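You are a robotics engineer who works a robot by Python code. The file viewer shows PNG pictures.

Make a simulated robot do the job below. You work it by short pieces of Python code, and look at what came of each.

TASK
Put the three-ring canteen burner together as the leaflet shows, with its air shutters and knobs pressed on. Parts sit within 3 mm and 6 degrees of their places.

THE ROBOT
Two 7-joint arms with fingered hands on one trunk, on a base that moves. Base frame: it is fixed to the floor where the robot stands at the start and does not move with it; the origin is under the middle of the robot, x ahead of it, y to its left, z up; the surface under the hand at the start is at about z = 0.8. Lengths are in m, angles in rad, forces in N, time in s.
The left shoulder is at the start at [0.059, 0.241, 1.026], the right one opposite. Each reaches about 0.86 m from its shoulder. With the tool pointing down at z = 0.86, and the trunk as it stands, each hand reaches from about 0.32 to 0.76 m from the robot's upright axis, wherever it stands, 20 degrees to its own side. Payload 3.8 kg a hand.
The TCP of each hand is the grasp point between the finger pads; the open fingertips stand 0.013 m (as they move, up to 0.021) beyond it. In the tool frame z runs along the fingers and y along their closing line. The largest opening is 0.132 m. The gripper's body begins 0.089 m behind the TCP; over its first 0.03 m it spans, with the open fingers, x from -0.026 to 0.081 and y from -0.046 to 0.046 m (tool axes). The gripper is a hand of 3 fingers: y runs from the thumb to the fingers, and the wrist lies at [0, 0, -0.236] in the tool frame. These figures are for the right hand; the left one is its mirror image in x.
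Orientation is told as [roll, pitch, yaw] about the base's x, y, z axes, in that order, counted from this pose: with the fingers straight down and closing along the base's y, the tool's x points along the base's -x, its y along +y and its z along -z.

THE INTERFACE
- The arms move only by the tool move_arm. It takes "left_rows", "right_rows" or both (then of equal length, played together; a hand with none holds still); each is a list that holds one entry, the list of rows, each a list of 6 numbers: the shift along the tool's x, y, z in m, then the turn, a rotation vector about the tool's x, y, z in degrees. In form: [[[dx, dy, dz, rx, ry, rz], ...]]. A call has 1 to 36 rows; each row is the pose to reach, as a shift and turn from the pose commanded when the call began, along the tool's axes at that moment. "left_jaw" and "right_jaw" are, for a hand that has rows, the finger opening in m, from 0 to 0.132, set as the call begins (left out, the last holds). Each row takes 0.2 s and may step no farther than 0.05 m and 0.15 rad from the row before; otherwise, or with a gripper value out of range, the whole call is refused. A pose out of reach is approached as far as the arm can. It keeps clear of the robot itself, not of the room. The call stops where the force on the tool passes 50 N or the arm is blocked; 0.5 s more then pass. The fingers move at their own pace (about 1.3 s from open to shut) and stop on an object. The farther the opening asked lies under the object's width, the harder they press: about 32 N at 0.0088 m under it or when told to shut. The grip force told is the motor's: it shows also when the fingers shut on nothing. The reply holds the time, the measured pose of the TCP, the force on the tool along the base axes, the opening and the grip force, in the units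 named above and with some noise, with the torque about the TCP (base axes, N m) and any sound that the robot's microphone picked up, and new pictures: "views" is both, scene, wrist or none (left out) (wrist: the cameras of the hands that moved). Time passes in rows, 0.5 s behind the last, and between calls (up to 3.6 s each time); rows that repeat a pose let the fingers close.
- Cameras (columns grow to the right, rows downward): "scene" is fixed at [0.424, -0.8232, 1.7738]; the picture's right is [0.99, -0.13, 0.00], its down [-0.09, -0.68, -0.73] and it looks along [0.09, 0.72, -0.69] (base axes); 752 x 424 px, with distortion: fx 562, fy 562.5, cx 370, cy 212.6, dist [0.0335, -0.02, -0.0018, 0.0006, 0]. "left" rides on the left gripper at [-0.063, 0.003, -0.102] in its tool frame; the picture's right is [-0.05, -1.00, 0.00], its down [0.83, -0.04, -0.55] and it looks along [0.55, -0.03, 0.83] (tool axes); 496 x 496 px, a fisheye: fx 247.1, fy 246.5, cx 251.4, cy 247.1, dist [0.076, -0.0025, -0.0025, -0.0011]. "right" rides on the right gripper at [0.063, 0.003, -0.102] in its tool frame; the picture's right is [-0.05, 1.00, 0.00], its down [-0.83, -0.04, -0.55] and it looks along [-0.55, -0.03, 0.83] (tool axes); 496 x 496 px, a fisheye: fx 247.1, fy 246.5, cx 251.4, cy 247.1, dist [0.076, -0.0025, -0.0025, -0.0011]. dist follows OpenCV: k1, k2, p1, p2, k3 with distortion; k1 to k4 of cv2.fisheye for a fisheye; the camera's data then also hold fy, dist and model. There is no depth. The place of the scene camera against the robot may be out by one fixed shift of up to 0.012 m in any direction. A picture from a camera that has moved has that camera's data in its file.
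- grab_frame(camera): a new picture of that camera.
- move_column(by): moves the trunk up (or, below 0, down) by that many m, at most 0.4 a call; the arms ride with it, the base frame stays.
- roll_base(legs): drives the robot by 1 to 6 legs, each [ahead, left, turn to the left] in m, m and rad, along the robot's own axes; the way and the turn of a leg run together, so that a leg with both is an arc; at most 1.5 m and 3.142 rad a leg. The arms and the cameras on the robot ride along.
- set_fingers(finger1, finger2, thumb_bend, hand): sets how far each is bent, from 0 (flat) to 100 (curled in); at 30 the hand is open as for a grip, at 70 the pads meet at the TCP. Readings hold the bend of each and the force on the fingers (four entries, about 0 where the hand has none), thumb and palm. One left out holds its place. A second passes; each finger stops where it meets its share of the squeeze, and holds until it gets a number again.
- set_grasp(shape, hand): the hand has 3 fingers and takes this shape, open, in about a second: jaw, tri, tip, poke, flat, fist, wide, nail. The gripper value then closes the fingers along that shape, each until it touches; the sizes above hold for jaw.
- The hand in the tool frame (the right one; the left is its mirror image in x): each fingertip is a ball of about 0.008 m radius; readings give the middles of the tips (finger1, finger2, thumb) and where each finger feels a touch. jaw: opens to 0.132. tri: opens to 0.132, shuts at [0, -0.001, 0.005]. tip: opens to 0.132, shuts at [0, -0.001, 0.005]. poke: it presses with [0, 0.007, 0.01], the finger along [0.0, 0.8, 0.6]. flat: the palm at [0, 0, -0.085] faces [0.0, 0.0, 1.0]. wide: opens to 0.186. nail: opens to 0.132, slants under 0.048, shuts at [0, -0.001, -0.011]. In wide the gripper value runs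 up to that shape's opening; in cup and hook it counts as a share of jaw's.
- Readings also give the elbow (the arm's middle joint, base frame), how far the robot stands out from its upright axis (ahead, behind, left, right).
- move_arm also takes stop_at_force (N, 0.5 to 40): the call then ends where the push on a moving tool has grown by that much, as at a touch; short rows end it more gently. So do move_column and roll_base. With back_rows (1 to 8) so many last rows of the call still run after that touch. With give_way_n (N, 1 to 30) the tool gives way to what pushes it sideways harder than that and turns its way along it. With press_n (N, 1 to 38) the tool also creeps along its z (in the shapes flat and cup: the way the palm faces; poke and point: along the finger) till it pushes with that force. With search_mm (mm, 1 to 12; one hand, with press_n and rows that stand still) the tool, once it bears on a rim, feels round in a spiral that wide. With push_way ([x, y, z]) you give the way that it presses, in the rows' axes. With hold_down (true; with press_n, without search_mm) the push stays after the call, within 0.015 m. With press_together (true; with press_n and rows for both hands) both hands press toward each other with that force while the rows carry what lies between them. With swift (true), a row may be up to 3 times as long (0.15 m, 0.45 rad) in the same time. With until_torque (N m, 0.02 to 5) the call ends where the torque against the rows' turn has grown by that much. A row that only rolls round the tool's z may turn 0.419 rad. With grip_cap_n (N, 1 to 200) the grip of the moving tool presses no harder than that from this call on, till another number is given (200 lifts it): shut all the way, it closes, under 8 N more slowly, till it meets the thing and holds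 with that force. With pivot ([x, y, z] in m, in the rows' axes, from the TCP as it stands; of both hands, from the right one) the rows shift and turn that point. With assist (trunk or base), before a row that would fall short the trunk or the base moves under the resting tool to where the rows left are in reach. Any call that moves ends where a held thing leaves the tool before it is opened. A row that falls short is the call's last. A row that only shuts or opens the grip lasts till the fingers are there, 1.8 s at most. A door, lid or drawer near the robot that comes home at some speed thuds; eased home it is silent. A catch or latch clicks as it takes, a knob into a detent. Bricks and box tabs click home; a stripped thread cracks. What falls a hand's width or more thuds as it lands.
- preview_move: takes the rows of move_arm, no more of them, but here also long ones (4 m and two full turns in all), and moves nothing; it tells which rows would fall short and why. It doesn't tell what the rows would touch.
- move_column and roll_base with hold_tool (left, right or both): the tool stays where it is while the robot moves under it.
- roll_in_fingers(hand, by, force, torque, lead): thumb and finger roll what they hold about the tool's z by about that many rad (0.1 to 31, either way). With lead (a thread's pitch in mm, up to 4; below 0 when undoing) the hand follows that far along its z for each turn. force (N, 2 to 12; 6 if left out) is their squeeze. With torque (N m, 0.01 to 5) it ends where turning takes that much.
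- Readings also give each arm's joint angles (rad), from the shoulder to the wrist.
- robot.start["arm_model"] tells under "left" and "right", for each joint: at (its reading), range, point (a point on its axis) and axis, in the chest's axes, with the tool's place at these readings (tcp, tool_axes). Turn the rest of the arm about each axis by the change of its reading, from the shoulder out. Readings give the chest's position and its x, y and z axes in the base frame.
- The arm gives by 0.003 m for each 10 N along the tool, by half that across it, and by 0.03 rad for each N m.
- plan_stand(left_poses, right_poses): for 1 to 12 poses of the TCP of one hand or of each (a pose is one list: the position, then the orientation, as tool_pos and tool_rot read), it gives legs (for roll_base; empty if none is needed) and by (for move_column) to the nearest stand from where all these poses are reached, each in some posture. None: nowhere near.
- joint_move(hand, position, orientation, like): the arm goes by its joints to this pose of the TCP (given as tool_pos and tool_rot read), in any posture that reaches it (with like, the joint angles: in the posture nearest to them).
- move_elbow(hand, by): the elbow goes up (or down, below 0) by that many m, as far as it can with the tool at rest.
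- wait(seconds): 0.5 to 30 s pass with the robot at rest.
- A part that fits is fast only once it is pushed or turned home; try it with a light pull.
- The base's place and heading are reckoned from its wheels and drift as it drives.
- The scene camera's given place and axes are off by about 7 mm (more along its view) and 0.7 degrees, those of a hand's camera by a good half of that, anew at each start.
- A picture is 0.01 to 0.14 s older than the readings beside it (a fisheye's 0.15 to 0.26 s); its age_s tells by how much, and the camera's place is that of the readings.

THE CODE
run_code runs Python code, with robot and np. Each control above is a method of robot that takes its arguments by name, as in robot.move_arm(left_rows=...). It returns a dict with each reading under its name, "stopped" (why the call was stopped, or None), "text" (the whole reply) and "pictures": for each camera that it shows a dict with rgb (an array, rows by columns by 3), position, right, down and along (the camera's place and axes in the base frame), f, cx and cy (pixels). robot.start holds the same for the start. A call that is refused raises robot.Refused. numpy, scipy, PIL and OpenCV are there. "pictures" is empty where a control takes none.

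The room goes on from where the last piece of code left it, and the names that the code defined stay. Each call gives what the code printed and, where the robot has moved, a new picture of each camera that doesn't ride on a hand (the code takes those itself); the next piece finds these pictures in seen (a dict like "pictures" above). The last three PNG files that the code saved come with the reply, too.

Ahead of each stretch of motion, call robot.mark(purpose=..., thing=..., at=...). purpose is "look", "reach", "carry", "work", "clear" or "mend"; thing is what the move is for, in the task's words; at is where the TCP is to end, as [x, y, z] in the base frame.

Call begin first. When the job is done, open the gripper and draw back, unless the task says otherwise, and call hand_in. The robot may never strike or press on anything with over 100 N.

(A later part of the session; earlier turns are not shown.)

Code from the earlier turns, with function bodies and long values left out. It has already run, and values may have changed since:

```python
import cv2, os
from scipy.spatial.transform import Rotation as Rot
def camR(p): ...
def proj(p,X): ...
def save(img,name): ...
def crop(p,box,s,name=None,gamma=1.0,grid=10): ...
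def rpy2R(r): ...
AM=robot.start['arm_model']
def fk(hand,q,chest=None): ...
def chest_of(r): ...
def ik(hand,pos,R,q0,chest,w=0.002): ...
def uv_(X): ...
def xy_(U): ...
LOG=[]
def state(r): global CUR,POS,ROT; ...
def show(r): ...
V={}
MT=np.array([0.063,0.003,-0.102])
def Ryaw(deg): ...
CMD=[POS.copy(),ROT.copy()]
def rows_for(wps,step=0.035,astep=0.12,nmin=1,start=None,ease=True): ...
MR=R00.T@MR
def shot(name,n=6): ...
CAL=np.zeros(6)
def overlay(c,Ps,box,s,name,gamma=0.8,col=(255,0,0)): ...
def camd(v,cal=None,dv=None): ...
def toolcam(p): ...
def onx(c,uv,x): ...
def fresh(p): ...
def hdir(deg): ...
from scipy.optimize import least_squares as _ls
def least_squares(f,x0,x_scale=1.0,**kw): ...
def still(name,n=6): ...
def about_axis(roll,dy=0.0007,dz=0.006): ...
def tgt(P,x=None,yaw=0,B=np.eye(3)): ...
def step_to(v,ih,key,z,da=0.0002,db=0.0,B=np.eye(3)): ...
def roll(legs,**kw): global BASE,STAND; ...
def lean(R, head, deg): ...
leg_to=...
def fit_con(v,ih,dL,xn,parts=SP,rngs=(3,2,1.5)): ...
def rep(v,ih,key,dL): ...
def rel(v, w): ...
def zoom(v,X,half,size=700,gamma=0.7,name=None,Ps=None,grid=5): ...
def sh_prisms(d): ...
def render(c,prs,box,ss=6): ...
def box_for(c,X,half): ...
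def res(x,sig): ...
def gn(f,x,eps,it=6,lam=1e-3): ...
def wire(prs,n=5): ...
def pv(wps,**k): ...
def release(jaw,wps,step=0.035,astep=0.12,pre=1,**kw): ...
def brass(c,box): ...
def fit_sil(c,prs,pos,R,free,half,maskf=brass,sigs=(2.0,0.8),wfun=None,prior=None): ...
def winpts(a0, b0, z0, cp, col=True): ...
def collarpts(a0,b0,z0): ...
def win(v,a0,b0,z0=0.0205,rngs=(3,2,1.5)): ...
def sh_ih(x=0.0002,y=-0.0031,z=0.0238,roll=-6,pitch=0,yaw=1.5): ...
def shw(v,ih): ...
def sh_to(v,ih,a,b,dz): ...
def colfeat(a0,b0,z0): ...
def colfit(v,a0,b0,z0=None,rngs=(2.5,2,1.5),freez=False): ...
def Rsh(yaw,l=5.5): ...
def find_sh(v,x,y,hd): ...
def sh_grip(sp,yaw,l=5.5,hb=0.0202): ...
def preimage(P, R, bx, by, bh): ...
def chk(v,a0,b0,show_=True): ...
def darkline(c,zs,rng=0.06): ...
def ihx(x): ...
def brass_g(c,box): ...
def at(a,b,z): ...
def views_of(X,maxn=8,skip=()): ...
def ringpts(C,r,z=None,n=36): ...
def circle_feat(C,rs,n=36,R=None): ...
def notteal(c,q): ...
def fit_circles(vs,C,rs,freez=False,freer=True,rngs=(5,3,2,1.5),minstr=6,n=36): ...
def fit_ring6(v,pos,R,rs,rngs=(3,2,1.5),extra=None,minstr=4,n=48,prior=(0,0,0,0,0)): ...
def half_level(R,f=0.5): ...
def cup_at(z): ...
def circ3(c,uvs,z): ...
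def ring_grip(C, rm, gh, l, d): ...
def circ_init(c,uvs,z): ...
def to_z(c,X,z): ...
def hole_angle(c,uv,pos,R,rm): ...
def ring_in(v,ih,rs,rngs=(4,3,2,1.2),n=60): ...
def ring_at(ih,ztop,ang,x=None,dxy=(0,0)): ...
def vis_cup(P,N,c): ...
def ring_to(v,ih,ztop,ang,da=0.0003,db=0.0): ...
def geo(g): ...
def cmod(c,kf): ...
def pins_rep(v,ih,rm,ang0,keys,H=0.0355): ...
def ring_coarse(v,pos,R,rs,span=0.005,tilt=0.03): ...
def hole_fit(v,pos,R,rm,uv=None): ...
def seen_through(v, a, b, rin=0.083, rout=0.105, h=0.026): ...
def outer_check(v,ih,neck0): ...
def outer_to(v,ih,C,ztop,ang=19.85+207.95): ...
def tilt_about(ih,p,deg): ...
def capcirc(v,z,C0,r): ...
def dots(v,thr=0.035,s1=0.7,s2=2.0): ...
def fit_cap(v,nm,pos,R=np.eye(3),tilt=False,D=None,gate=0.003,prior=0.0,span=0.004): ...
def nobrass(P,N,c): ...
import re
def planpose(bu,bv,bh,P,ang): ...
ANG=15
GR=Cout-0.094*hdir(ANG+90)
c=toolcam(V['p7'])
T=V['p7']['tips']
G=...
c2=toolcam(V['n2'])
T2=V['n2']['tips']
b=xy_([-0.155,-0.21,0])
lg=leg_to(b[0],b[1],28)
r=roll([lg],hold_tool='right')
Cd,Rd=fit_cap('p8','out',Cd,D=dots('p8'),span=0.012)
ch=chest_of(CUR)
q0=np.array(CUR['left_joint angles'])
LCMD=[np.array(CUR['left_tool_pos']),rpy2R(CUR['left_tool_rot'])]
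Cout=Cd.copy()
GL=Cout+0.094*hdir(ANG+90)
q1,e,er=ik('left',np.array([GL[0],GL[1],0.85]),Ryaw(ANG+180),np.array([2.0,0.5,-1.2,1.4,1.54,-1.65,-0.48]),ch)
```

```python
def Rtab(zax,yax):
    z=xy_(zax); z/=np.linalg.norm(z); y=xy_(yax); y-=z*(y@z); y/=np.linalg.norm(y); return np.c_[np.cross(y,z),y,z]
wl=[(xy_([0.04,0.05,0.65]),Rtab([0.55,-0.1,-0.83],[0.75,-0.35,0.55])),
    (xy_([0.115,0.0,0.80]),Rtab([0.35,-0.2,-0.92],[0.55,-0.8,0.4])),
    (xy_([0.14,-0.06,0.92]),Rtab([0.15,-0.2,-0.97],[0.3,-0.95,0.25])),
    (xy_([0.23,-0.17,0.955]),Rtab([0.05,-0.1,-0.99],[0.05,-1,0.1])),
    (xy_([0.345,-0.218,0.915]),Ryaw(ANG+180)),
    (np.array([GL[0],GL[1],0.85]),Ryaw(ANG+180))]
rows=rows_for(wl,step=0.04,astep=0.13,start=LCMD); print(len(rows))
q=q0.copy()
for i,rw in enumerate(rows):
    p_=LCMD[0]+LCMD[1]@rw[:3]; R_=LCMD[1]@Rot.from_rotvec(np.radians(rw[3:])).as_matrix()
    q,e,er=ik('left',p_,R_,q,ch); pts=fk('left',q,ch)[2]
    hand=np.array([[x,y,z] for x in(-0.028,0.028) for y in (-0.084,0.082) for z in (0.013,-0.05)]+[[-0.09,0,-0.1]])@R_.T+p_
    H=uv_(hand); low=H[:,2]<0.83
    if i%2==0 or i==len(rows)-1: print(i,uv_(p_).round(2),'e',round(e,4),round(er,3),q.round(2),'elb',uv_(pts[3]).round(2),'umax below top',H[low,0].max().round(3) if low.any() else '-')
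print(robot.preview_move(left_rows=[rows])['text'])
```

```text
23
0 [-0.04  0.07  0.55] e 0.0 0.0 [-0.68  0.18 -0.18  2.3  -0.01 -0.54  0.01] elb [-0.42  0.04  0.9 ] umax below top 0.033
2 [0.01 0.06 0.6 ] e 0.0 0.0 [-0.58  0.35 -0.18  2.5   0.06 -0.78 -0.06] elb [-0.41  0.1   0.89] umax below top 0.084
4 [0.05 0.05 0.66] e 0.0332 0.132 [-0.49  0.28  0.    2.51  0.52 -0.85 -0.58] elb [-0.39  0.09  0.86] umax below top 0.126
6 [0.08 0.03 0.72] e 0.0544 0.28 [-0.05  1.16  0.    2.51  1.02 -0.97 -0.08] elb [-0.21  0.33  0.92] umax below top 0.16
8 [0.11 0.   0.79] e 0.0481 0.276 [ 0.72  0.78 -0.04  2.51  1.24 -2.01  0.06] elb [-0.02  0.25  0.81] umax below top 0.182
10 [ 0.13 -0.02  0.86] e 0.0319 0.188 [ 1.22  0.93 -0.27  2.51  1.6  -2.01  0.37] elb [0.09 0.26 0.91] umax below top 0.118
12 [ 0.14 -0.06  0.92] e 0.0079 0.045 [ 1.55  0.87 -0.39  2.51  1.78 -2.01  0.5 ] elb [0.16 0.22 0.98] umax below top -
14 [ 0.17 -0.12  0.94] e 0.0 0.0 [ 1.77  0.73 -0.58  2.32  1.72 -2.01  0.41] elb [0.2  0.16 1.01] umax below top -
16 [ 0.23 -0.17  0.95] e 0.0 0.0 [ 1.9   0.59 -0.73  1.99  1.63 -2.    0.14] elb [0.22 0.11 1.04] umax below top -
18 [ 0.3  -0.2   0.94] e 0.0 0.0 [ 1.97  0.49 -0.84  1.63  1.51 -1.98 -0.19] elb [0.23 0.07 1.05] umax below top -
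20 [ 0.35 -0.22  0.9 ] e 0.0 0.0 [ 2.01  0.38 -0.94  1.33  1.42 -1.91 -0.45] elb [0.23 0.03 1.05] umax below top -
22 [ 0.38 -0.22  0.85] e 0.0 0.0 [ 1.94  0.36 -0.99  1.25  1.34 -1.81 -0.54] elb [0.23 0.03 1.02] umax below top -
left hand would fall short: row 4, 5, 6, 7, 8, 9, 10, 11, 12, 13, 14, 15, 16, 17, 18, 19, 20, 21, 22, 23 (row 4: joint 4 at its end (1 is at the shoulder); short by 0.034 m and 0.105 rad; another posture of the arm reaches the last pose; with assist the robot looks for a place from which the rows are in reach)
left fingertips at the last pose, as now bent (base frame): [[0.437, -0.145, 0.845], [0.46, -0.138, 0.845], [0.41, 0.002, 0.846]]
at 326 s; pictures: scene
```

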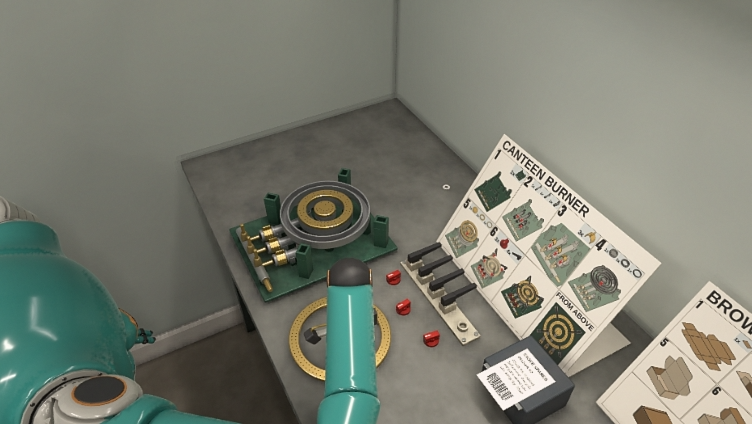

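```python
from scipy.interpolate import CubicSpline
lo,hi=np.array(AM['left']['range']).T
HP=np.array([[x,y,z] for x in(-0.028,0.028) for y in (-0.084,0.082) for z in (0.013,-0.05)]+[[-0.09,0,-0.11],[0.046,0,-0.13],[0,0.046,-0.13],[0,-0.046,-0.13]])
bpos=np.r_[CUR['robot x, y, heading'][:2],0]
def sdbox(P,lo_,hi_):
    d=np.maximum(np.array(lo_)-P,P-np.array(hi_)); return np.linalg.norm(np.maximum(d,0),axis=1)+np.minimum(d.max(1),0)
def clear(q):
    p_,R_,pts=fk('left',q,ch); H=HP@R_.T+p_
    arm=np.array([pts[3],(pts[3]+pts[5])/2,pts[5],pts[6],p_-R_[:,2]*0.16]); rad=np.array([0.065,0.05,0.05,0.05,0.045])
    P=np.vstack([H,arm]); r=np.r_[np.zeros(len(H)),rad]; U=uv_(P)
    tab=sdbox(U,[0.217,-2,0.70],[1,1,0.802])-r; bur=sdbox(U,[0.25,-0.15,0.7],[0.62,0.1,0.9])-r; wall=0.43-U[:,1]-r
    Lc=(P-ch[0])@ch[1]; body=(np.linalg.norm((Lc-[0,0,-0.05])/[0.18,0.2,0.28],axis=1)-1)*0.18-r
    leg=np.where(P[:,2]<0.8,np.linalg.norm((P-bpos)[:,:2],axis=1)-0.17-r,1)
    return tab.min(),bur.min(),wall.min(),body.min(),leg.min()
ts=np.linspace(0,1,5); tt=np.linspace(0,1,25)
def path(x): return CubicSpline(ts,np.vstack([q0,x.reshape(3,7),q1]),bc_type='natural')(tt)
def cost(x):
    Q=path(x); C=np.array([clear(q) for q in Q[1:-1]]); need=np.tile([0.05,0.035,0.06,0.04,0.04],(len(C),1)); need[-3:,0]=0.03
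    T=np.array([fk('left',q,ch)[0] for q in Q])
    return np.r_[np.diff(Q,axis=0).ravel()*0.6,np.diff(T,axis=0).ravel()*3,np.maximum(need-C,0).ravel()*30,np.maximum(Q-(hi-0.15),0).ravel()*5,np.maximum(lo+0.15-Q,0).ravel()*5]
x0=np.array([[0,0.3,-0.3,2.2,0.5,-1.0,0],[1.0,0.6,-0.6,2.3,1.3,-1.7,0.2],[1.8,0.65,-0.9,2.0,1.65,-1.8,0.1]]).ravel()
s=_ls(cost,x0,max_nfev=40); Q=path(s.x); print(s.cost)
for q in Q[::2]:
    p_,R_,pts=fk('left',q,ch); print(uv_(p_).round(2),'z',uv_(R_[:,2]).round(2),q.round(2),'elb',uv_(pts[3]).round(2),np.round(clear(q),3))
off=LCMD[0]-fk('left',q0,ch)[0]; print(off)
wl=[fk('left',q,ch)[:2] for q in Q[2::2]]
rows=rows_for(wl,step=0.04,astep=0.13,start=LCMD); print(len(rows))
print(robot.preview_move(left_rows=[rows])['text'])
```

```text
0.42899067403790136
[-0.06  0.07  0.53] z [ 0.53  0.08 -0.84] [-0.7   0.15 -0.17  2.25 -0.01 -0.48  0.02] elb [-0.42  0.03  0.91] [0.237 0.265 0.325 0.05  0.019]
[-0.01  0.08  0.52] z [ 0.49 -0.02 -0.87] [-0.52  0.23 -0.11  2.25  0.19 -0.71  0.08] elb [-0.4   0.07  0.86] [0.2   0.23  0.296 0.074 0.058]
[0.04 0.06 0.53] z [ 0.44 -0.18 -0.88] [-0.31  0.33 -0.09  2.27  0.4  -0.94  0.12] elb [-0.35  0.11  0.82] [0.145 0.173 0.253 0.098 0.088]
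[ 0.09 -0.    0.57] z [ 0.33 -0.4  -0.85] [-0.07  0.44 -0.15  2.29  0.63 -1.18  0.13] elb [-0.28  0.16  0.78] [0.087 0.116 0.208 0.12  0.076]
[ 0.09 -0.07  0.62] z [ 0.08 -0.55 -0.83] [ 0.22  0.58 -0.31  2.33  0.86 -1.44  0.09] elb [-0.18  0.2   0.76] [0.053 0.083 0.166 0.137 0.047]
[ 0.07 -0.1   0.66] z [-0.2  -0.48 -0.86] [ 0.56  0.7  -0.52  2.36  1.1  -1.65  0.05] elb [-0.07  0.23  0.78] [0.063 0.085 0.138 0.096 0.049]
[ 0.08 -0.1   0.71] z [-0.3  -0.32 -0.9 ] [ 0.92  0.76 -0.67  2.35  1.33 -1.76  0.03] elb [0.03 0.23 0.82] [0.055 0.05  0.136 0.08  0.07 ]
[ 0.13 -0.14  0.79] z [-0.25 -0.33 -0.91] [ 1.28  0.74 -0.71  2.29  1.54 -1.73  0.06] elb [0.12 0.2  0.88] [0.05  0.041 0.162 0.067 0.119]
[ 0.17 -0.21  0.89] z [-0.2  -0.45 -0.87] [ 1.6   0.66 -0.7   2.16  1.69 -1.63  0.1 ] elb [0.19 0.16 0.95] [0.05  0.034 0.208 0.045 1.   ]
[ 0.19 -0.27  0.98] z [-0.18 -0.54 -0.82] [ 1.84  0.57 -0.71  1.98  1.76 -1.54  0.07] elb [0.22 0.11 1.01] [0.114 0.054 0.256 0.042 1.   ]
[ 0.23 -0.31  0.98] z [-0.13 -0.5  -0.86] [ 1.98  0.5  -0.82  1.76  1.75 -1.53 -0.06] elb [0.23 0.07 1.05] [0.126 0.087 0.29  0.077 1.   ]
[ 0.3  -0.29  0.93] z [-0.06 -0.31 -0.95] [ 2.04  0.46 -0.99  1.52  1.66 -1.58 -0.27] elb [0.23 0.05 1.06] [0.085 0.064 0.311 0.145 1.   ]
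[ 0.38 -0.22  0.85] z [ 0. -0. -1.] [ 2.06  0.42 -1.2   1.26  1.53 -1.67 -0.52] elb [0.23 0.04 1.06] [ 0.035 -0.019  0.324  0.151  1.   ]
[-0.00054409 -0.0013401  -0.00083082]
34
every row is in reach
left fingertips at the last pose, as now bent (base frame): [[0.437, -0.145, 0.845], [0.46, -0.138, 0.845], [0.41, 0.002, 0.846]]
at 326 s; pictures: scene
```

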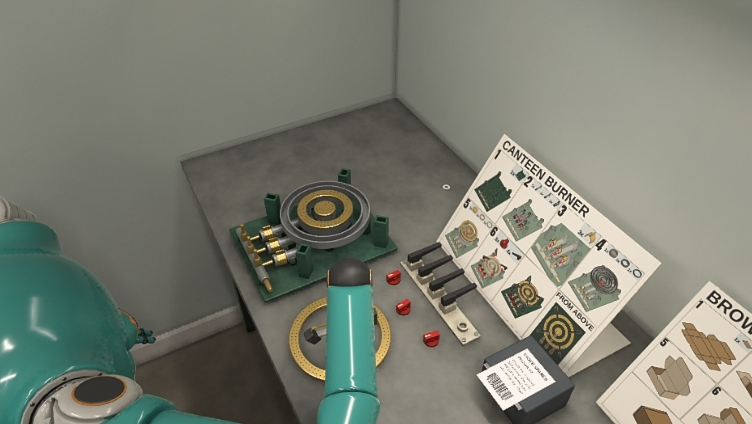

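```python
CB=np.array([0.4495,0.129,0.891])
for ang in (0,10,20,30):
    for z in (0.89,0.925):
        o=[]
        for hand,sg in (('right',-1),('left',1)):
            G=np.r_[CB[:2],z]+sg*0.094*hdir(ang+90); R=Ryaw(ang if sg<0 else ang+180)
            q,e,er=ik(hand,G,R,np.array([2.2,0.6,-1.2,1.0,1.6,-1.7,-0.7]),ch); o.append((hand,round(float(e),4),round(float(er),3),q.round(2).tolist()))
        print(ang,z,o)
```

```text
0 0.89 [('right', 0.0, 0.0, [2.13, 0.53, -1.24, 1.07, 1.61, -1.69, -0.08]), ('left', 0.0, 0.0, [2.08, 0.72, -1.25, 0.74, 1.58, -1.69, -1.57])]
0 0.925 [('right', 0.0, 0.0, [2.19, 0.53, -1.23, 1.03, 1.64, -1.74, -0.1]), ('left', 0.0, 0.0, [2.14, 0.7, -1.24, 0.68, 1.58, -1.75, -1.6])]
10 0.89 [('right', 0.0, 0.0, [2.14, 0.51, -1.24, 0.98, 1.6, -1.69, -0.32]), ('left', 0.0, 0.0, [2.06, 0.8, -1.23, 0.9, 1.59, -1.7, -1.32])]
10 0.925 [('right', 0.0, 0.0, [2.19, 0.51, -1.23, 0.94, 1.62, -1.74, -0.34]), ('left', 0.0, 0.0, [2.12, 0.79, -1.23, 0.86, 1.6, -1.75, -1.34])]
20 0.89 [('right', 0.0, 0.0, [2.15, 0.47, -1.24, 0.86, 1.59, -1.69, -0.58]), ('left', 0.0, 0.0, [2.04, 0.86, -1.23, 1.04, 1.6, -1.7, -1.07])]
20 0.925 [('right', 0.0, 0.0, [2.2, 0.47, -1.23, 0.81, 1.61, -1.74, -0.6]), ('left', 0.0, 0.0, [2.09, 0.86, -1.21, 1.0, 1.61, -1.76, -1.09])]
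30 0.89 [('right', 0.0, 0.0, [2.16, 0.41, -1.25, 0.7, 1.58, -1.69, -0.85]), ('left', 0.0, 0.0, [2.02, 0.92, -1.22, 1.16, 1.62, -1.69, -0.83])]
30 0.925 [('right', 0.0, 0.0, [2.22, 0.4, -1.24, 0.64, 1.59, -1.74, -0.88]), ('left', 0.0, 0.0, [2.08, 0.91, -1.21, 1.12, 1.63, -1.75, -0.85])]
at 326 s; pictures: none, as the robot has not moved
```

```python
ANG=0
GL=Cout+0.094*hdir(ANG+90); GR=Cout-0.094*hdir(ANG+90)
q1,e,er=ik('left',np.array([GL[0],GL[1],0.85]),Ryaw(ANG+180),q1,ch)
HP=np.array([[x,y,z] for x in(-0.028,0.028) for (y,z) in ((-0.04,0.0),(0.04,0.0),(-0.073,-0.05),(0.07,-0.05))]+[[-0.09,0,-0.11],[0.046,0,-0.13],[0,0.046,-0.13],[0,-0.046,-0.13]])
def clear(q):
    p_,R_,pts=fk('left',q,ch); H=HP@R_.T+p_
    arm=np.array([pts[3],(pts[3]+pts[5])/2,pts[5],pts[6],p_-R_[:,2]*0.16]); rad=np.array([0.065,0.05,0.05,0.05,0.045])
    P=np.vstack([H,arm]); r=np.r_[np.zeros(len(H)),rad]; U=uv_(P)
    tab=sdbox(U,[0.217,-2,0.70],[1,1,0.802])-r; bur=sdbox(U,[0.25,-0.15,0.7],[0.62,0.1,0.9])-r; wall=0.43-U[:,1]-r
    Lc=(P-ch[0])@ch[1]; body=(np.linalg.norm((Lc-[0,0,-0.05])/[0.18,0.2,0.28],axis=1)-1)*0.18-r
    leg=np.where(P[:,2]<0.8,np.linalg.norm((P-bpos)[:,:2],axis=1)-0.17-r,1)
    rh=sdbox(P,[GR[0]-0.10,GR[1]-0.07,0.84],[GR[0]+0.05,GR[1]+0.07,1.15])-r
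    return tab.min(),bur.min(),wall.min(),body.min(),leg.min(),rh.min()
def cost(x):
    Q=path(x); C=np.array([clear(q) for q in Q[1:-1]]); need=np.tile([0.055,0.04,0.06,0.04,0.04,0.045],(len(C),1)); need[-3:,0]=0.04; need[-3:,1]=0.012
    T=np.array([fk('left',q,ch)[0] for q in Q])
    return np.r_[np.diff(Q,axis=0).ravel()*0.6,np.diff(T,axis=0).ravel()*4,np.maximum(need-C,0).ravel()*30,np.maximum(Q-(hi-0.15),0).ravel()*5,np.maximum(lo+0.15-Q,0).ravel()*5]
s=_ls(cost,s.x,max_nfev=40); Q=path(s.x); print(s.cost); QUP=Q.copy()
for q in Q[::2]:
    p_,R_,pts=fk('left',q,ch); print(uv_(p_).round(2),'z',uv_(R_[:,2]).round(2),q.round(2),'elb',uv_(pts[3]).round(2),np.round(clear(q),3))
wl=[fk('left',q,ch)[:2] for q in Q[2::2]]; WUP=wl
rows=rows_for(wl,step=0.043,astep=0.135,start=LCMD); print(len(rows))
rr=rows_for([(np.array([GR[0],GR[1],0.85]),Ryaw(ANG))],nmin=8); rr=[[0.0]*6]*(len(rows)-len(rr))+rr
print(robot.preview_move(left_rows=[rows],right_rows=[rr])['text'])
```

```text
0.46897989066527956
[-0.06  0.07  0.53] z [ 0.53  0.08 -0.84] [-0.7   0.15 -0.17  2.25 -0.01 -0.48  0.02] elb [-0.42  0.03  0.91] [0.255 0.286 0.325 0.05  0.019 0.499]
[-0.01  0.06  0.54] z [ 0.46 -0.15 -0.88] [-0.51  0.37 -0.11  2.3   0.38 -0.76  0.05] elb [-0.39  0.11  0.87] [0.208 0.238 0.253 0.094 0.056 0.477]
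[0.02 0.04 0.57] z [ 0.33 -0.39 -0.86] [-0.31  0.56 -0.07  2.34  0.75 -1.02  0.06] elb [-0.34  0.18  0.84] [0.156 0.187 0.181 0.13  0.082 0.431]
[0.05 0.   0.62] z [ 0.15 -0.57 -0.81] [-0.08  0.7  -0.07  2.36  1.06 -1.25  0.04] elb [-0.27  0.23  0.82] [0.107 0.138 0.134 0.148 0.087 0.37 ]
[ 0.07 -0.04  0.67] z [-0.04 -0.66 -0.75] [ 0.18  0.77 -0.12  2.37  1.3  -1.44 -0.02] elb [-0.19  0.25  0.8 ] [0.074 0.107 0.112 0.125 0.08  0.307]
[ 0.08 -0.07  0.72] z [-0.21 -0.66 -0.72] [ 0.48  0.79 -0.21  2.35  1.49 -1.59 -0.1 ] elb [-0.1   0.26  0.8 ] [0.058 0.068 0.108 0.106 0.084 0.259]
[ 0.1  -0.09  0.78] z [-0.33 -0.59 -0.74] [ 0.8   0.82 -0.32  2.33  1.66 -1.69 -0.17] elb [-0.    0.25  0.82] [0.061 0.04  0.112 0.095 0.101 0.213]
[ 0.12 -0.09  0.84] z [-0.35 -0.47 -0.81] [ 1.16  0.86 -0.44  2.29  1.82 -1.74 -0.22] elb [0.09 0.25 0.88] [0.064 0.049 0.119 0.087 1.    0.189]
[ 0.15 -0.1   0.9 ] z [-0.31 -0.37 -0.88] [ 1.49  0.91 -0.56  2.21  1.95 -1.74 -0.26] elb [0.14 0.23 0.96] [0.083 0.05  0.132 0.081 1.    0.167]
[ 0.19 -0.13  0.95] z [-0.25 -0.33 -0.91] [ 1.76  0.89 -0.7   2.06  1.99 -1.73 -0.35] elb [0.18 0.21 1.03] [0.126 0.039 0.159 0.089 1.    0.128]
[ 0.25 -0.17  0.96] z [-0.19 -0.3  -0.93] [ 1.93  0.77 -0.86  1.8   1.91 -1.7  -0.49] elb [0.2  0.16 1.06] [0.138 0.04  0.205 0.121 1.    0.071]
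[ 0.33 -0.21  0.92] z [-0.12 -0.21 -0.97] [ 2.03  0.59 -1.03  1.47  1.74 -1.68 -0.67] elb [0.22 0.1  1.07] [0.103 0.017 0.27  0.175 1.    0.047]
[ 0.4  -0.22  0.85] z [ 0. -0. -1.] [ 2.08  0.36 -1.21  1.1   1.53 -1.66 -0.88] elb [0.23 0.02 1.06] [0.048 0.    0.345 0.14  1.    0.048]
29
every row is in reach
left fingertips at the last pose, as now bent (base frame): [[0.442, -0.141, 0.845], [0.466, -0.141, 0.845], [0.454, 0.008, 0.846]]
right fingertips at the last pose, as now bent (base frame): [[0.442, -0.234, 0.861], [0.466, -0.233, 0.861], [0.454, -0.278, 0.862]]
at 326 s; pictures: scene
```

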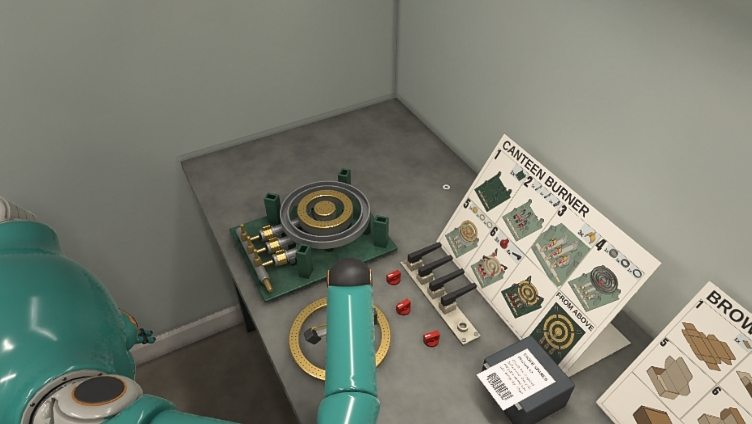

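```python
def lstate(r):
    global LPOS,LROT
    LPOS=np.array(r['left_tool_pos']); LROT=rpy2R(r['left_tool_rot'])
def lshow(r):
    lstate(r); print(' L pos',LPOS.round(4),'rpy',np.degrees(r['left_tool_rot']).round(1),'F',r['left_wrist_force'],'M',r['left_moment'],'w',r['left_width'],'g',r['left_grip_force'],'q',r['left_joint angles'],'elb uv',uv_(r['left_elbow']).round(3))
def gol(wps,jaw=None,step=0.04,astep=0.13,nmin=1,ease=True,right=None,**kw):
    rows=rows_for(wps,step,astep,nmin,start=LCMD,ease=ease)
    if jaw is not None: kw['left_jaw']=float(jaw)
    if right is not None:
        rr=rows_for(right,nmin=len(rows),ease=ease); assert len(rr)==len(rows); kw['right_rows']=[rr]
    r=robot.move_arm(left_rows=[rows],**kw); LOG.append(r['text']); show(r); lshow(r)
    if r['stopped'] is None:
        LCMD[:]=[np.array(wps[-1][0],float),wps[-1][1].copy()]; print('  L err mm',((LPOS-LCMD[0])*1000).round(1))
        if right is not None: CMD[:]=[np.array(right[-1][0],float),right[-1][1].copy()]
    else:
        LCMD[:]=[LPOS.copy(),LROT.copy()]
        if right is not None: CMD[:]=[POS.copy(),ROT.copy()]
    return r
robot.mark(purpose='reach',thing='outer brass cap',at=[GL[0],GL[1],0.80])
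r=robot.set_grasp(shape='nail',hand='left')
r=gol(WUP[:7],jaw=0.029,step=0.043,astep=0.135); print(r['stands out'],r['chest position'])
```

```text
t 330.9 stop None pos [ 0.4721 -0.2508  0.8507] rpy [-0.1  0.4 14.8] F [0.2, 0.0, 0.4] M [-0.02, -0.02, -0.04] w 0.0285 g 0.0 q [1.681, 1.375, -0.995, 1.951, 1.648, -1.642, -0.361] elb [0.4109, -0.5442, 1.0672]
  > left joints allow a turn about the tool's z of: [2.793, -3.316]
 L pos [ 0.1479 -0.0442  0.8382] rpy [  30.4  -19.4 -167. ] F [1.1, 0.0, -0.1] M [0.01, 0.01, 0.02] w 0.0299 g 0.1 q [1.154, 0.866, -0.433, 2.288, 1.822, -1.742, -0.216] elb uv [0.085 0.249 0.879]
  L err mm [ 0.5  1.1 -1.3]
[0.538, 0.28, 0.497, 0.552] [-0.0348, -0.2301, 1.0501]
at 331 s; pictures: scene
```

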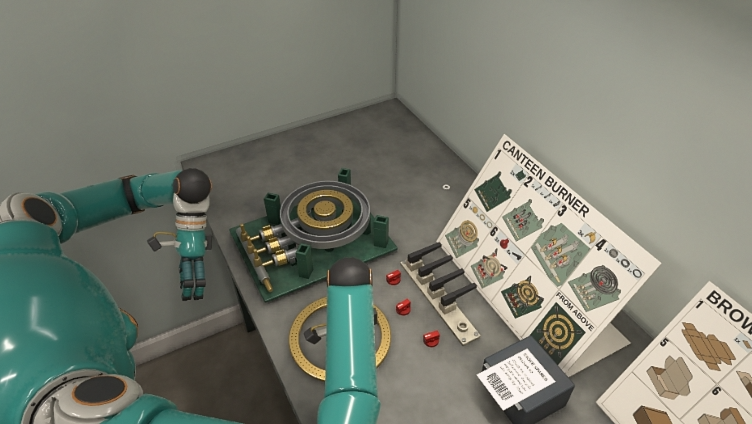

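```python
wl=WUP[7:]+[(np.array([GL[0],GL[1],0.825]),Ryaw(180))]
r=gol(wl,step=0.035,right=[(np.array([GR[0],GR[1],0.825]),Ryaw(0))])
def shotl(name,n=6):
    ps=[robot.grab_frame(camera='left')['pictures']['left'] for i in range(n+1)][1:]
    p=dict(ps[-1]); p['rgb']=np.mean([q['rgb'].astype(np.float32) for q in ps],0)
    for k in ['position','right','down','along']: p[k]=np.mean([q[k] for q in ps],0)
    p['tips']=np.array(CUR['left_fingertips']); p['lpos']=np.array(CUR['left_tool_pos']); p['lrot']=rpy2R(CUR['left_tool_rot']); VL[name]=p; return p
VL={}
p=still('q1'); pl=shotl('q1'); lshow(CUR)
Cd,Rd=fit_cap('q1','out',Cout,D=dots('q1'))
f2=lambda p:cv2.resize(p['rgb'],None,fx=1.5,fy=1.5,interpolation=cv2.INTER_CUBIC).clip(0,255).astype(np.uint8)
save(np.hstack([f2(p),f2(pl)]),'a.png')
```

```text
t 334.1 stop None pos [ 0.4534 -0.2561  0.8248] rpy [0.  0.1 0.3] F [-0.1, 0.3, -0.4] M [-0.02, -0.03, 0.02] w 0.0285 g 0.0 q [1.625, 1.393, -1.009, 2.037, 1.607, -1.583, -0.054] elb [0.4103, -0.5487, 1.0574]
  > left joints allow a turn about the tool's z of: [2.094, -3.84]
  > right joints allow a turn about the tool's z of: [2.967, -2.967]
 L pos [ 0.4523 -0.0677  0.8245] rpy [-1.000e-01  2.000e-01  1.798e+02] F [-0.1, -0.7, -0.3] M [-0.02, 0.01, -0.03] w 0.0299 g 0.1 q [2.028, 0.351, -1.19, 1.105, 1.47, -1.649, -0.88] elb uv [0.227 0.02  1.042]
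  L err mm [-0.9  0.6 -0.5]
F [0.2, -0.5, 0.5] M [-0.02, -0.03, 0.02] w 0.0285 g 0.1
q1 tool [ 0.4519 -0.2553  0.8247] [-0.06  0.18  0.43] sd [0. 0. 0.]
 L pos [ 0.4524 -0.0676  0.8247] rpy [  0.    0.2 179.9] F [0.2, 0.2, 0.0] M [-0.02, 0.0, -0.01] w 0.0299 g 0.0 q [2.028, 0.353, -1.19, 1.105, 1.468, -1.649, -0.878] elb uv [0.227 0.02  1.042]
q1 out [ 0.4522 -0.1605  0.8108] tilt [0. 0.] n 83 / 108 mad 0.133
at 335 s; pictures: scene, a.png
```

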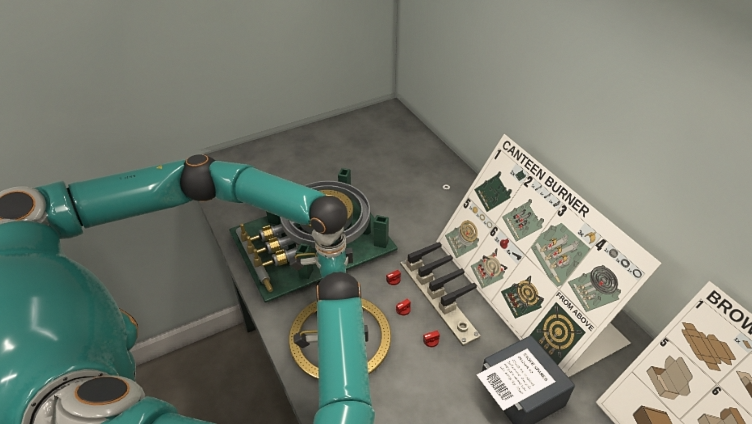

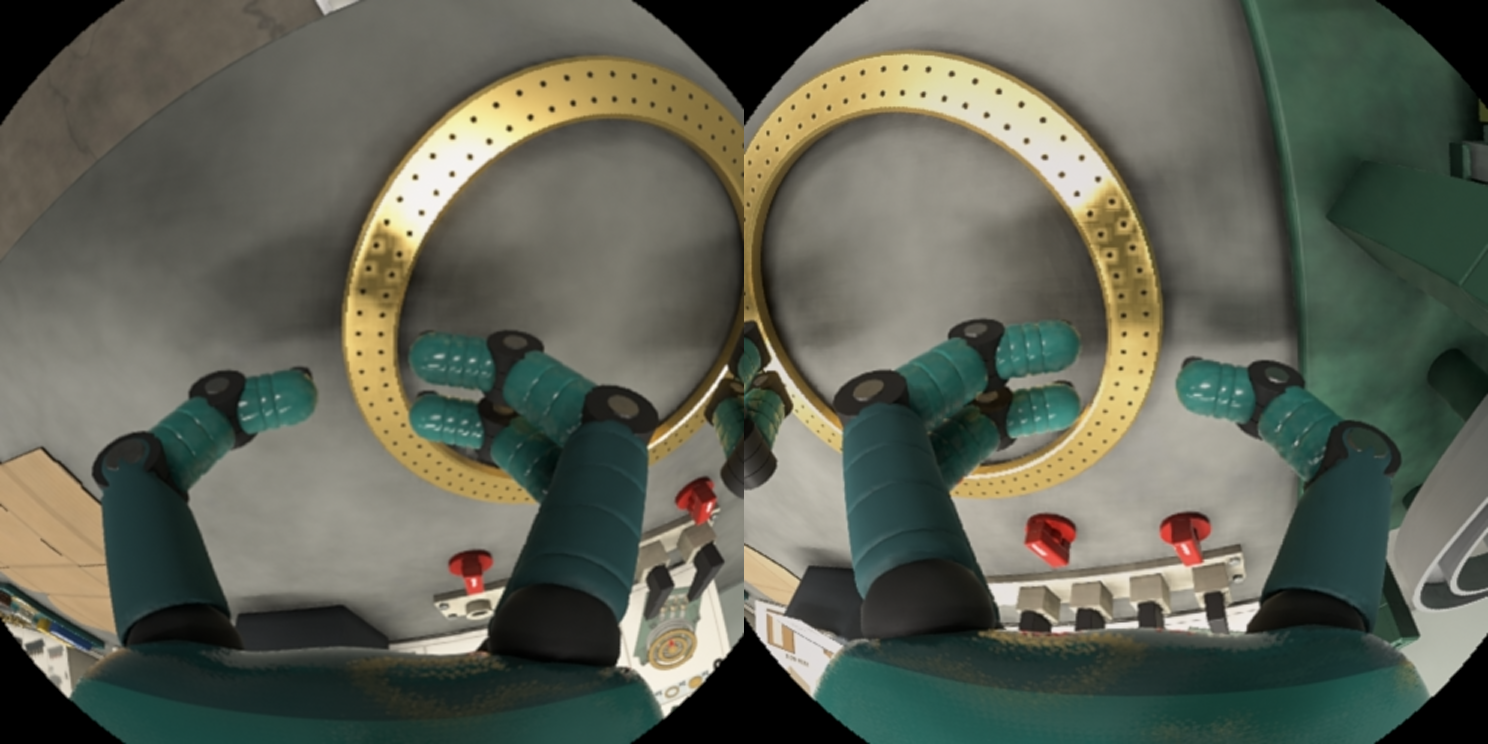

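```python
_camd=camd; _dots=dots
def camd(v,cal=None,dv=None): return v if isinstance(v,dict) else _camd(v,cal,dv)
def dots(v,**k):
    if isinstance(v,dict):
        V['_tmp']=v; D=_dots('_tmp',**k); del V['_tmp']; return D
    return _dots(v,**k)
import io,contextlib
def fit_capc(c,nm,pos,**k):
    with contextlib.redirect_stdout(io.StringIO()) as f: o=fit_cap(c,nm,pos,D=dots(c),**k)
    print('left cam',f.getvalue().strip().split('}')[-1]); return o
pl=VL['q1']
MTL=pl['lrot'].T@(pl['position']-pl['lpos']); MRL=pl['lrot'].T@camR(pl); print(MTL.round(4),MRL.T.round(3),'\nright',MT.round(4),MR.T.round(3),CAL.round(4))
MTL=MT*[-1,1,1]; MRL=(MR.T*[-1,1,1]*np.array([[-1],[1],[1]])).T
LCAL=np.zeros(6)
def ltool(p):
    q=dict(p); q['position']=MTL+LCAL[:3]; q['right'],q['down'],q['along']=(MRL@Rot.from_rotvec(LCAL[3:]).as_matrix()).T; return q
c=ltool(pl); T=pl['tips']; print(T)
def ball(c,C,r,n=24):
    d=C-c['position']; d/=np.linalg.norm(d); a=np.cross(d,[0,1,0]); a/=np.linalg.norm(a); b=np.cross(d,a); t=np.arange(n)*2*np.pi/n
    N=np.outer(np.cos(t),a)+np.outer(np.sin(t),b); return C+r*N,N,np.cross(d,N)
o1=overlay(c,[ball(c,T[0],0.007)[0],ball(c,T[1],0.007)[0],ball(c,T[2],0.008)[0]],(140,200,360,300),6,None,0.7)
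cr=toolcam(V['q1']); T2=V['q1']['tips']
o2=overlay(cr,[ball(cr,T2[0],0.007)[0],ball(cr,T2[1],0.007)[0],ball(cr,T2[2],0.008)[0]],(140,205,360,305),6,None,0.7)
save(np.vstack([o1,o2]),'a.png')
Cl,Rl=fit_capc(c,'out',np.array([0,0.094,0.014]),tilt=True,span=0.006)
```

```text
[-0.0616  0.0037 -0.1028] [[-0.05  -0.999 -0.001]
 [ 0.832 -0.041 -0.553]
 [ 0.552 -0.029  0.833]] 
right [ 0.063  0.003 -0.102] [[-0.051  0.999 -0.   ]
 [-0.83  -0.043 -0.556]
 [-0.555 -0.028  0.831]] [ 0.0057  0.0042 -0.0025  0.0058 -0.0006  0.0061]
[[-0.0119  0.023  -0.0103]
 [ 0.0125  0.0233 -0.0096]
 [ 0.0005 -0.0235 -0.0123]]
left cam  out [0.0051 0.0887 0.0184] tilt [ 0.22 -0.35] n 97 / 119 mad 0.04
at 335 s; pictures: a.png
```

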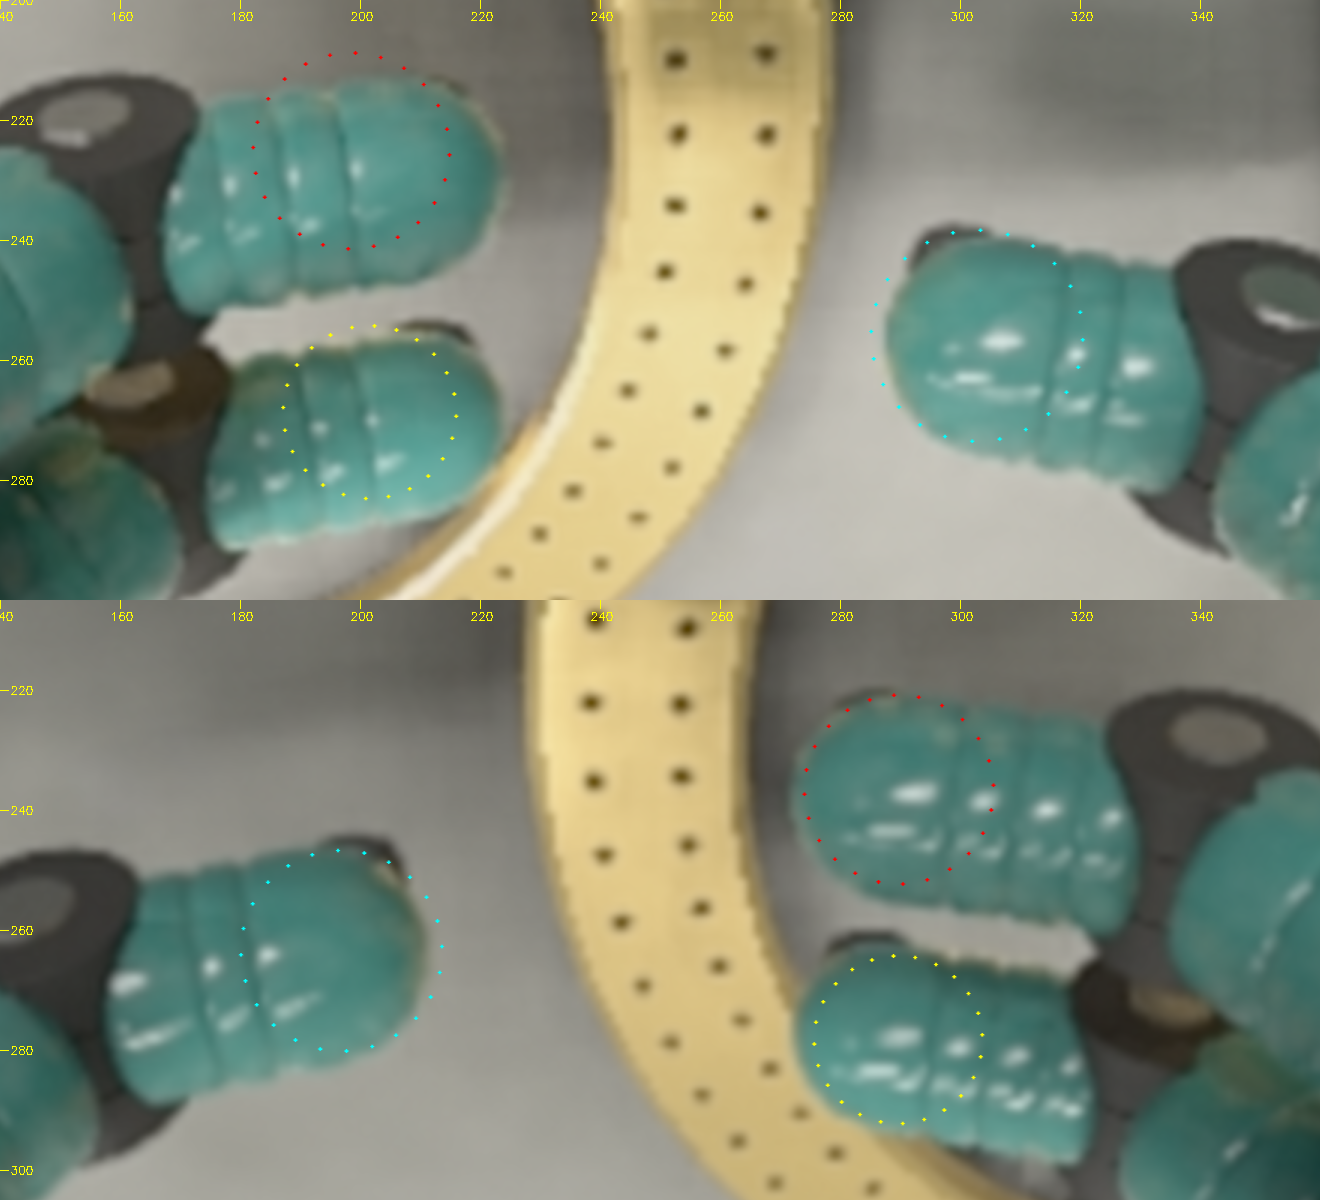

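```python
obs=np.array([[207,230],[208.7,270.7],[305,257]],float)
Tn=np.array([[-0.012,0.0228,-0.0108],[0.012,0.0228,-0.0108],[0,-0.0232,-0.012]]); Tm=(T+Tn)/2
def f_(x):
    LCAL[:3]=x; return np.r_[(proj(ltool(pl),Tm)-obs).ravel(),x*150]
s_=least_squares(f_,np.zeros(3),x_scale=0.001); LCAL[:3]=s_.x; print(s_.x.round(4),s_.fun.round(1))
Cl,Rl=fit_capc(ltool(pl),'out',np.array([0.003,0.092,0.015]),tilt=True,span=0.005)
print('world by left',(pl['lpos']+pl['lrot']@Cl).round(4))
Cr,Rr=fit_cap('q1','out',Cd,D=dots('q1'),tilt=True); p=V['q1']; print('right in hand',((Cr-p['tp'])@p['tR']*1000).round(1))
```

```text
[-0.0043  0.0027 -0.0041] [-0.2 -0.6  0.3 -0.  -0.   0.6 -0.6  0.4 -0.6]
left cam  out [0.0008 0.0914 0.0143] tilt [ 0.21 -0.34] n 101 / 120 mad 0.041
world by left [ 0.4531 -0.159   0.8104]
q1 out [ 0.4523 -0.1606  0.8112] tilt [0.49 0.22] n 90 / 108 mad 0.041
right in hand [-1.2 94.8 13.4]
at 335 s; pictures: none, as the robot has not moved
```

```python
def go2(wl,wr,jaw=None,step=0.03,astep=0.1,nmin=1,hold=0,ease=True,**kw):
    n=max(len(rows_for(wl,step,astep,nmin,start=LCMD,ease=ease)),len(rows_for(wr,step,astep,nmin,ease=ease)))
    a=rows_for(wl,step,astep,n,start=LCMD,ease=ease); b=rows_for(wr,step,astep,n,ease=ease); assert len(a)==len(b)
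    return run2(a+[a[-1]]*hold,b+[b[-1]]*hold,wl[-1],wr[-1],jaw,**kw)
def run2(a,b,el,er,jaw=None,**kw):
    if jaw is not None: kw['left_jaw']=kw['right_jaw']=float(jaw)
    r=robot.move_arm(left_rows=[a],right_rows=[b],**kw); LOG.append(r['text']); show(r); lshow(r)
    if r['stopped'] is None and 'press_n' not in kw: LCMD[:]=[np.array(el[0]),el[1].copy()]; CMD[:]=[np.array(er[0]),er[1].copy()]
    else: LCMD[:]=[LPOS.copy(),LROT.copy()]; CMD[:]=[POS.copy(),ROT.copy()]
    hands(r); return r
def hands(r):
    for h in ('left','right'): print('  ',h,'tips',(np.array(r[h+'_fingertips'])*1000).round(1).tolist(),'f',[r[h+'_finger forces'][i] for i in (0,1,4)],'touch',re.search(h+r'_touch: (.*)',r['text'])[1] if h+'_touch' in r['text'] else '-',r.get(h+'_mean force'))
dl=np.array([0.0008,0.002,-0.0245]); dr=np.array([0.0010,0.0018,-0.0235])
robot.mark(purpose='reach',thing='outer brass cap',at=list(CMD[0]+dr))
r=go2([(LCMD[0]+dl*[1,1,0.4],LCMD[1]),(LCMD[0]+dl,LCMD[1])],[(CMD[0]+dr*[1,1,0.4],CMD[1]),(CMD[0]+dr,CMD[1])],step=0.005,ease=False,stop_at_force=4)
if r['stopped'] is None:
    r=run2([[0.0]*6]*5,[[0.0]*6]*5,LCMD,CMD,press_n=3)
def look_both(name):
    p=shot(name); pl=shotl(name)
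    global Cr,Rr,Cl,Rl
    Cr,Rr=fit_cap(name,'out',p['tp']+p['tR']@IHR,D=dots(name),tilt=True,span=0.005); ihr=(Cr-p['tp'])@p['tR']
    Cl,Rl=fit_capc(ltool(pl),'out',IHL,tilt=True,span=0.005); print('in right',(ihr*1000).round(1),'in left',(Cl*1000).round(1))
    save(np.vstack([crop(p,(130,170,370,310),5,None,0.8,20),crop(pl,(130,170,370,310),5,None,0.8,20)]),'a.png'); return ihr,Cl
IHR=np.array([0,0.0935,-0.013]); IHL=IHR.copy()
IHR,IHL=look_both('q2')
```

```text
t 336.1 stop None pos [ 0.4548 -0.2529  0.7997] rpy [0.  0.2 0.3] F [0.3, 0.0, -0.2] M [-0.03, 0.03, 0.0] w 0.0285 g 0.2 q [1.585, 1.372, -1.028, 2.028, 1.56, -1.546, -0.056] elb [0.4121, -0.548, 1.0442]
  > left joints allow a turn about the tool's z of: [2.094, -3.84]
  > right joints allow a turn about the tool's z of: [2.967, -2.967]
 L pos [ 0.4544 -0.0647  0.8008] rpy [  0.    0.2 179.9] F [0.6, -0.3, 0.5] M [0.0, -0.02, -0.03] w 0.0299 g 0.0 q [1.991, 0.344, -1.204, 1.093, 1.442, -1.616, -0.894] elb uv [0.224 0.021 1.028]
   left tips [[-11.9, 23.0, -10.3], [12.5, 23.3, -9.6], [0.5, -23.5, -12.3]] f [0.0, 0.1, 0.0] touch - None
   right tips [[11.8, 21.3, -11.2], [-12.4, 22.0, -11.4], [-0.2, -22.4, -11.8]] f [0.0, 0.0, 0.1] touch - None
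t 337.3 stop None pos [ 0.4542 -0.2531  0.7974] rpy [0.1 0.1 0.3] F [-0.7, 0.9, 4.8] M [0.05, 0.0, -0.01] w 0.0285 g 0.1 q [1.576, 1.37, -1.031, 2.03, 1.548, -1.536, -0.056] elb [0.4119, -0.5477, 1.0429]
  > left joints allow a turn about the tool's z of: [2.094, -4.014]
  > right joints allow a turn about the tool's z of: [2.967, -2.967]
 L pos [ 0.4543 -0.0654  0.797 ] rpy [  0.    0.3 179.9] F [1.2, 0.1, 3.0] M [-0.03, 0.01, 0.04] w 0.0299 g 0.1 q [1.984, 0.342, -1.206, 1.093, 1.436, -1.611, -0.894] elb uv [0.226 0.022 1.026]
   left tips [[-12.3, 22.9, -10.9], [12.3, 23.1, -11.0], [0.5, -23.5, -12.3]] f [1.3, 1.1, 0.4] touch [[-0.0132, 0.0181, -0.0035], [0.0102, 0.0175, -0.003], [0.0002, -0.0232, -0.0029]] [0.14, -0.12, 0.97]
   right tips [[11.8, 21.3, -11.2], [-12.4, 22.0, -11.4], [-0.2, -22.4, -11.8]] f [1.0, 1.8, 1.4] touch [[0.0117, 0.0188, -0.0024], [-0.0115, 0.0182, -0.0035], [0.0005, -0.0231, -0.0029]] [-0.02, -0.13, 0.36]
q2 tool [ 0.454  -0.2533  0.7967] [0.13 0.04 0.32] sd [0. 0. 0.]
q2 out [ 0.4538 -0.1603  0.8108] tilt [0.31 0.08] n 78 / 112 mad 0.038
left cam  out [-0.0009  0.0946 -0.013 ] tilt [ 0.17 -0.36] n 80 / 113 mad 0.037
in right [ -0.3  93.  -13.9] in left [ -0.9  94.6 -13. ]
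at 337 s; pictures: scene, a.png
```

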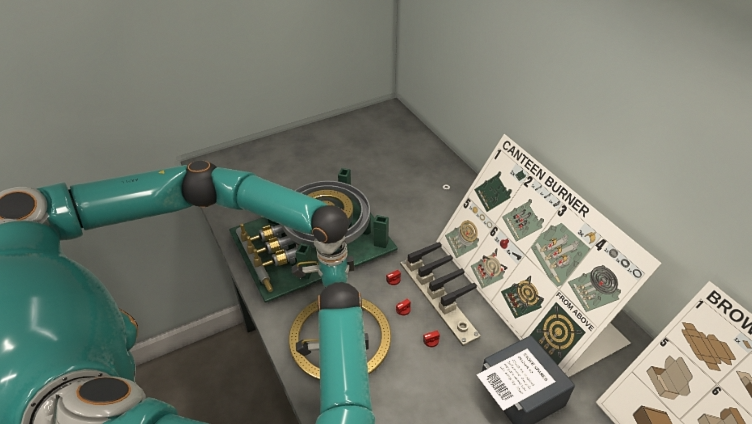

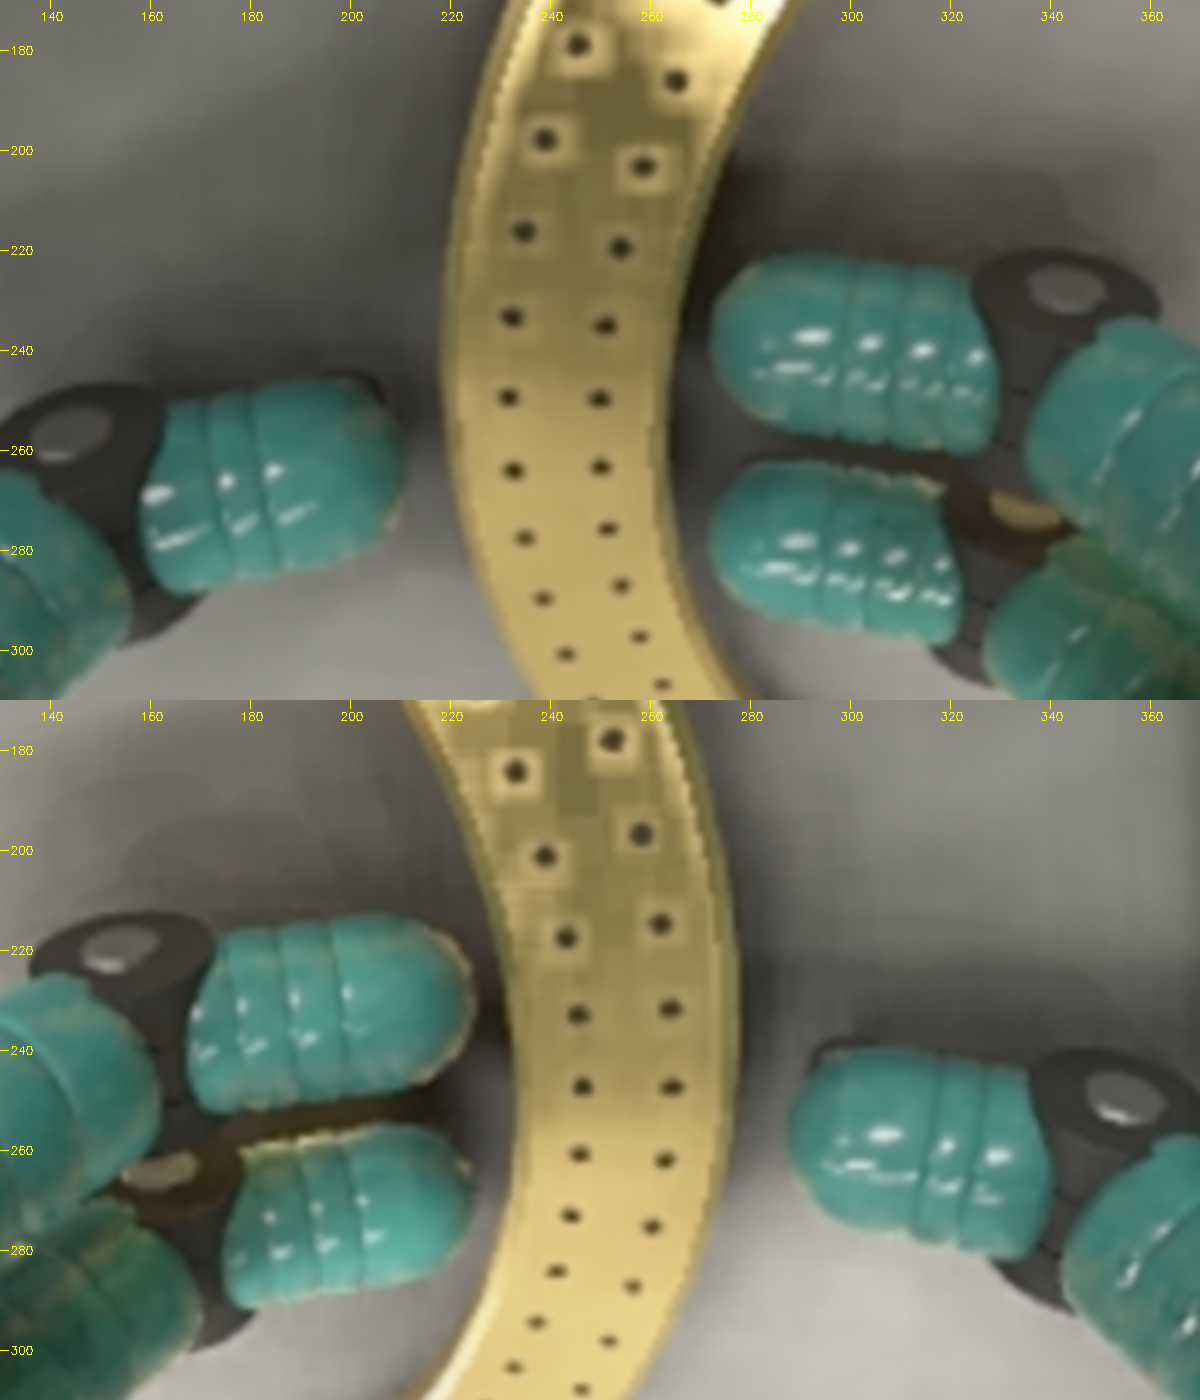

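```python
r=run2([[0.0]*6]*5,[[0.0]*6]*5,LCMD,CMD,jaw=0.0,grip_cap_n=25,press_n=3)
IHR,IHL=look_both('q3')
```

```text
t 338.7 stop None pos [ 0.4553 -0.2524  0.7953] rpy [0.2 0.1 0.3] F [-0.7, 2.4, 1.1] M [0.05, 0.0, -0.04] w 0.0167 g 24.9 q [1.574, 1.368, -1.031, 2.028, 1.546, -1.534, -0.054] elb [0.4119, -0.5477, 1.0429]
  > left joints allow a turn about the tool's z of: [2.094, -4.014]
  > right joints allow a turn about the tool's z of: [2.967, -2.967]
 L pos [ 0.4531 -0.0664  0.797 ] rpy [2.000e-01 1.000e-01 1.797e+02] F [0.9, -4.1, 1.2] M [-0.06, -0.01, -0.01] w 0.0168 g 25.0 q [1.984, 0.339, -1.206, 1.093, 1.436, -1.609, -0.894] elb uv [0.224 0.021 1.021]
   left tips [[-12.0, 14.8, -11.9], [12.2, 15.1, -11.5], [-0.4, -16.4, -12.5]] f [11.5, 11.4, 18.7] touch [[-0.0133, 0.0117, -0.0103], [0.012, 0.0111, -0.0108], [-0.0004, -0.0093, -0.0128]] [0.41, -1.47, 2.21]
   right tips [[11.2, 15.6, -11.8], [-12.6, 14.9, -12.9], [-0.2, -15.5, -13.0]] f [12.0, 11.9, 19.9] touch [[0.0119, 0.0094, -0.0111], [-0.0118, 0.0114, -0.0106], [-0.0004, -0.0111, -0.0126]] [-0.32, 1.43, 2.04]
q3 tool [ 0.4536 -0.2526  0.7954] [0.15 0.03 0.29] sd [0. 0. 0.]
q3 out [ 0.4532 -0.1604  0.8107] tilt [0.28 0.12] n 78 / 117 mad 0.03
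left cam  out [-0.0004  0.0934 -0.0139] tilt [ 0.23 -0.44] n 80 / 115 mad 0.03
in right [ -0.1  92.3 -15.1] in left [ -0.4  93.4 -13.9]
at 339 s; pictures: scene, a.png
```

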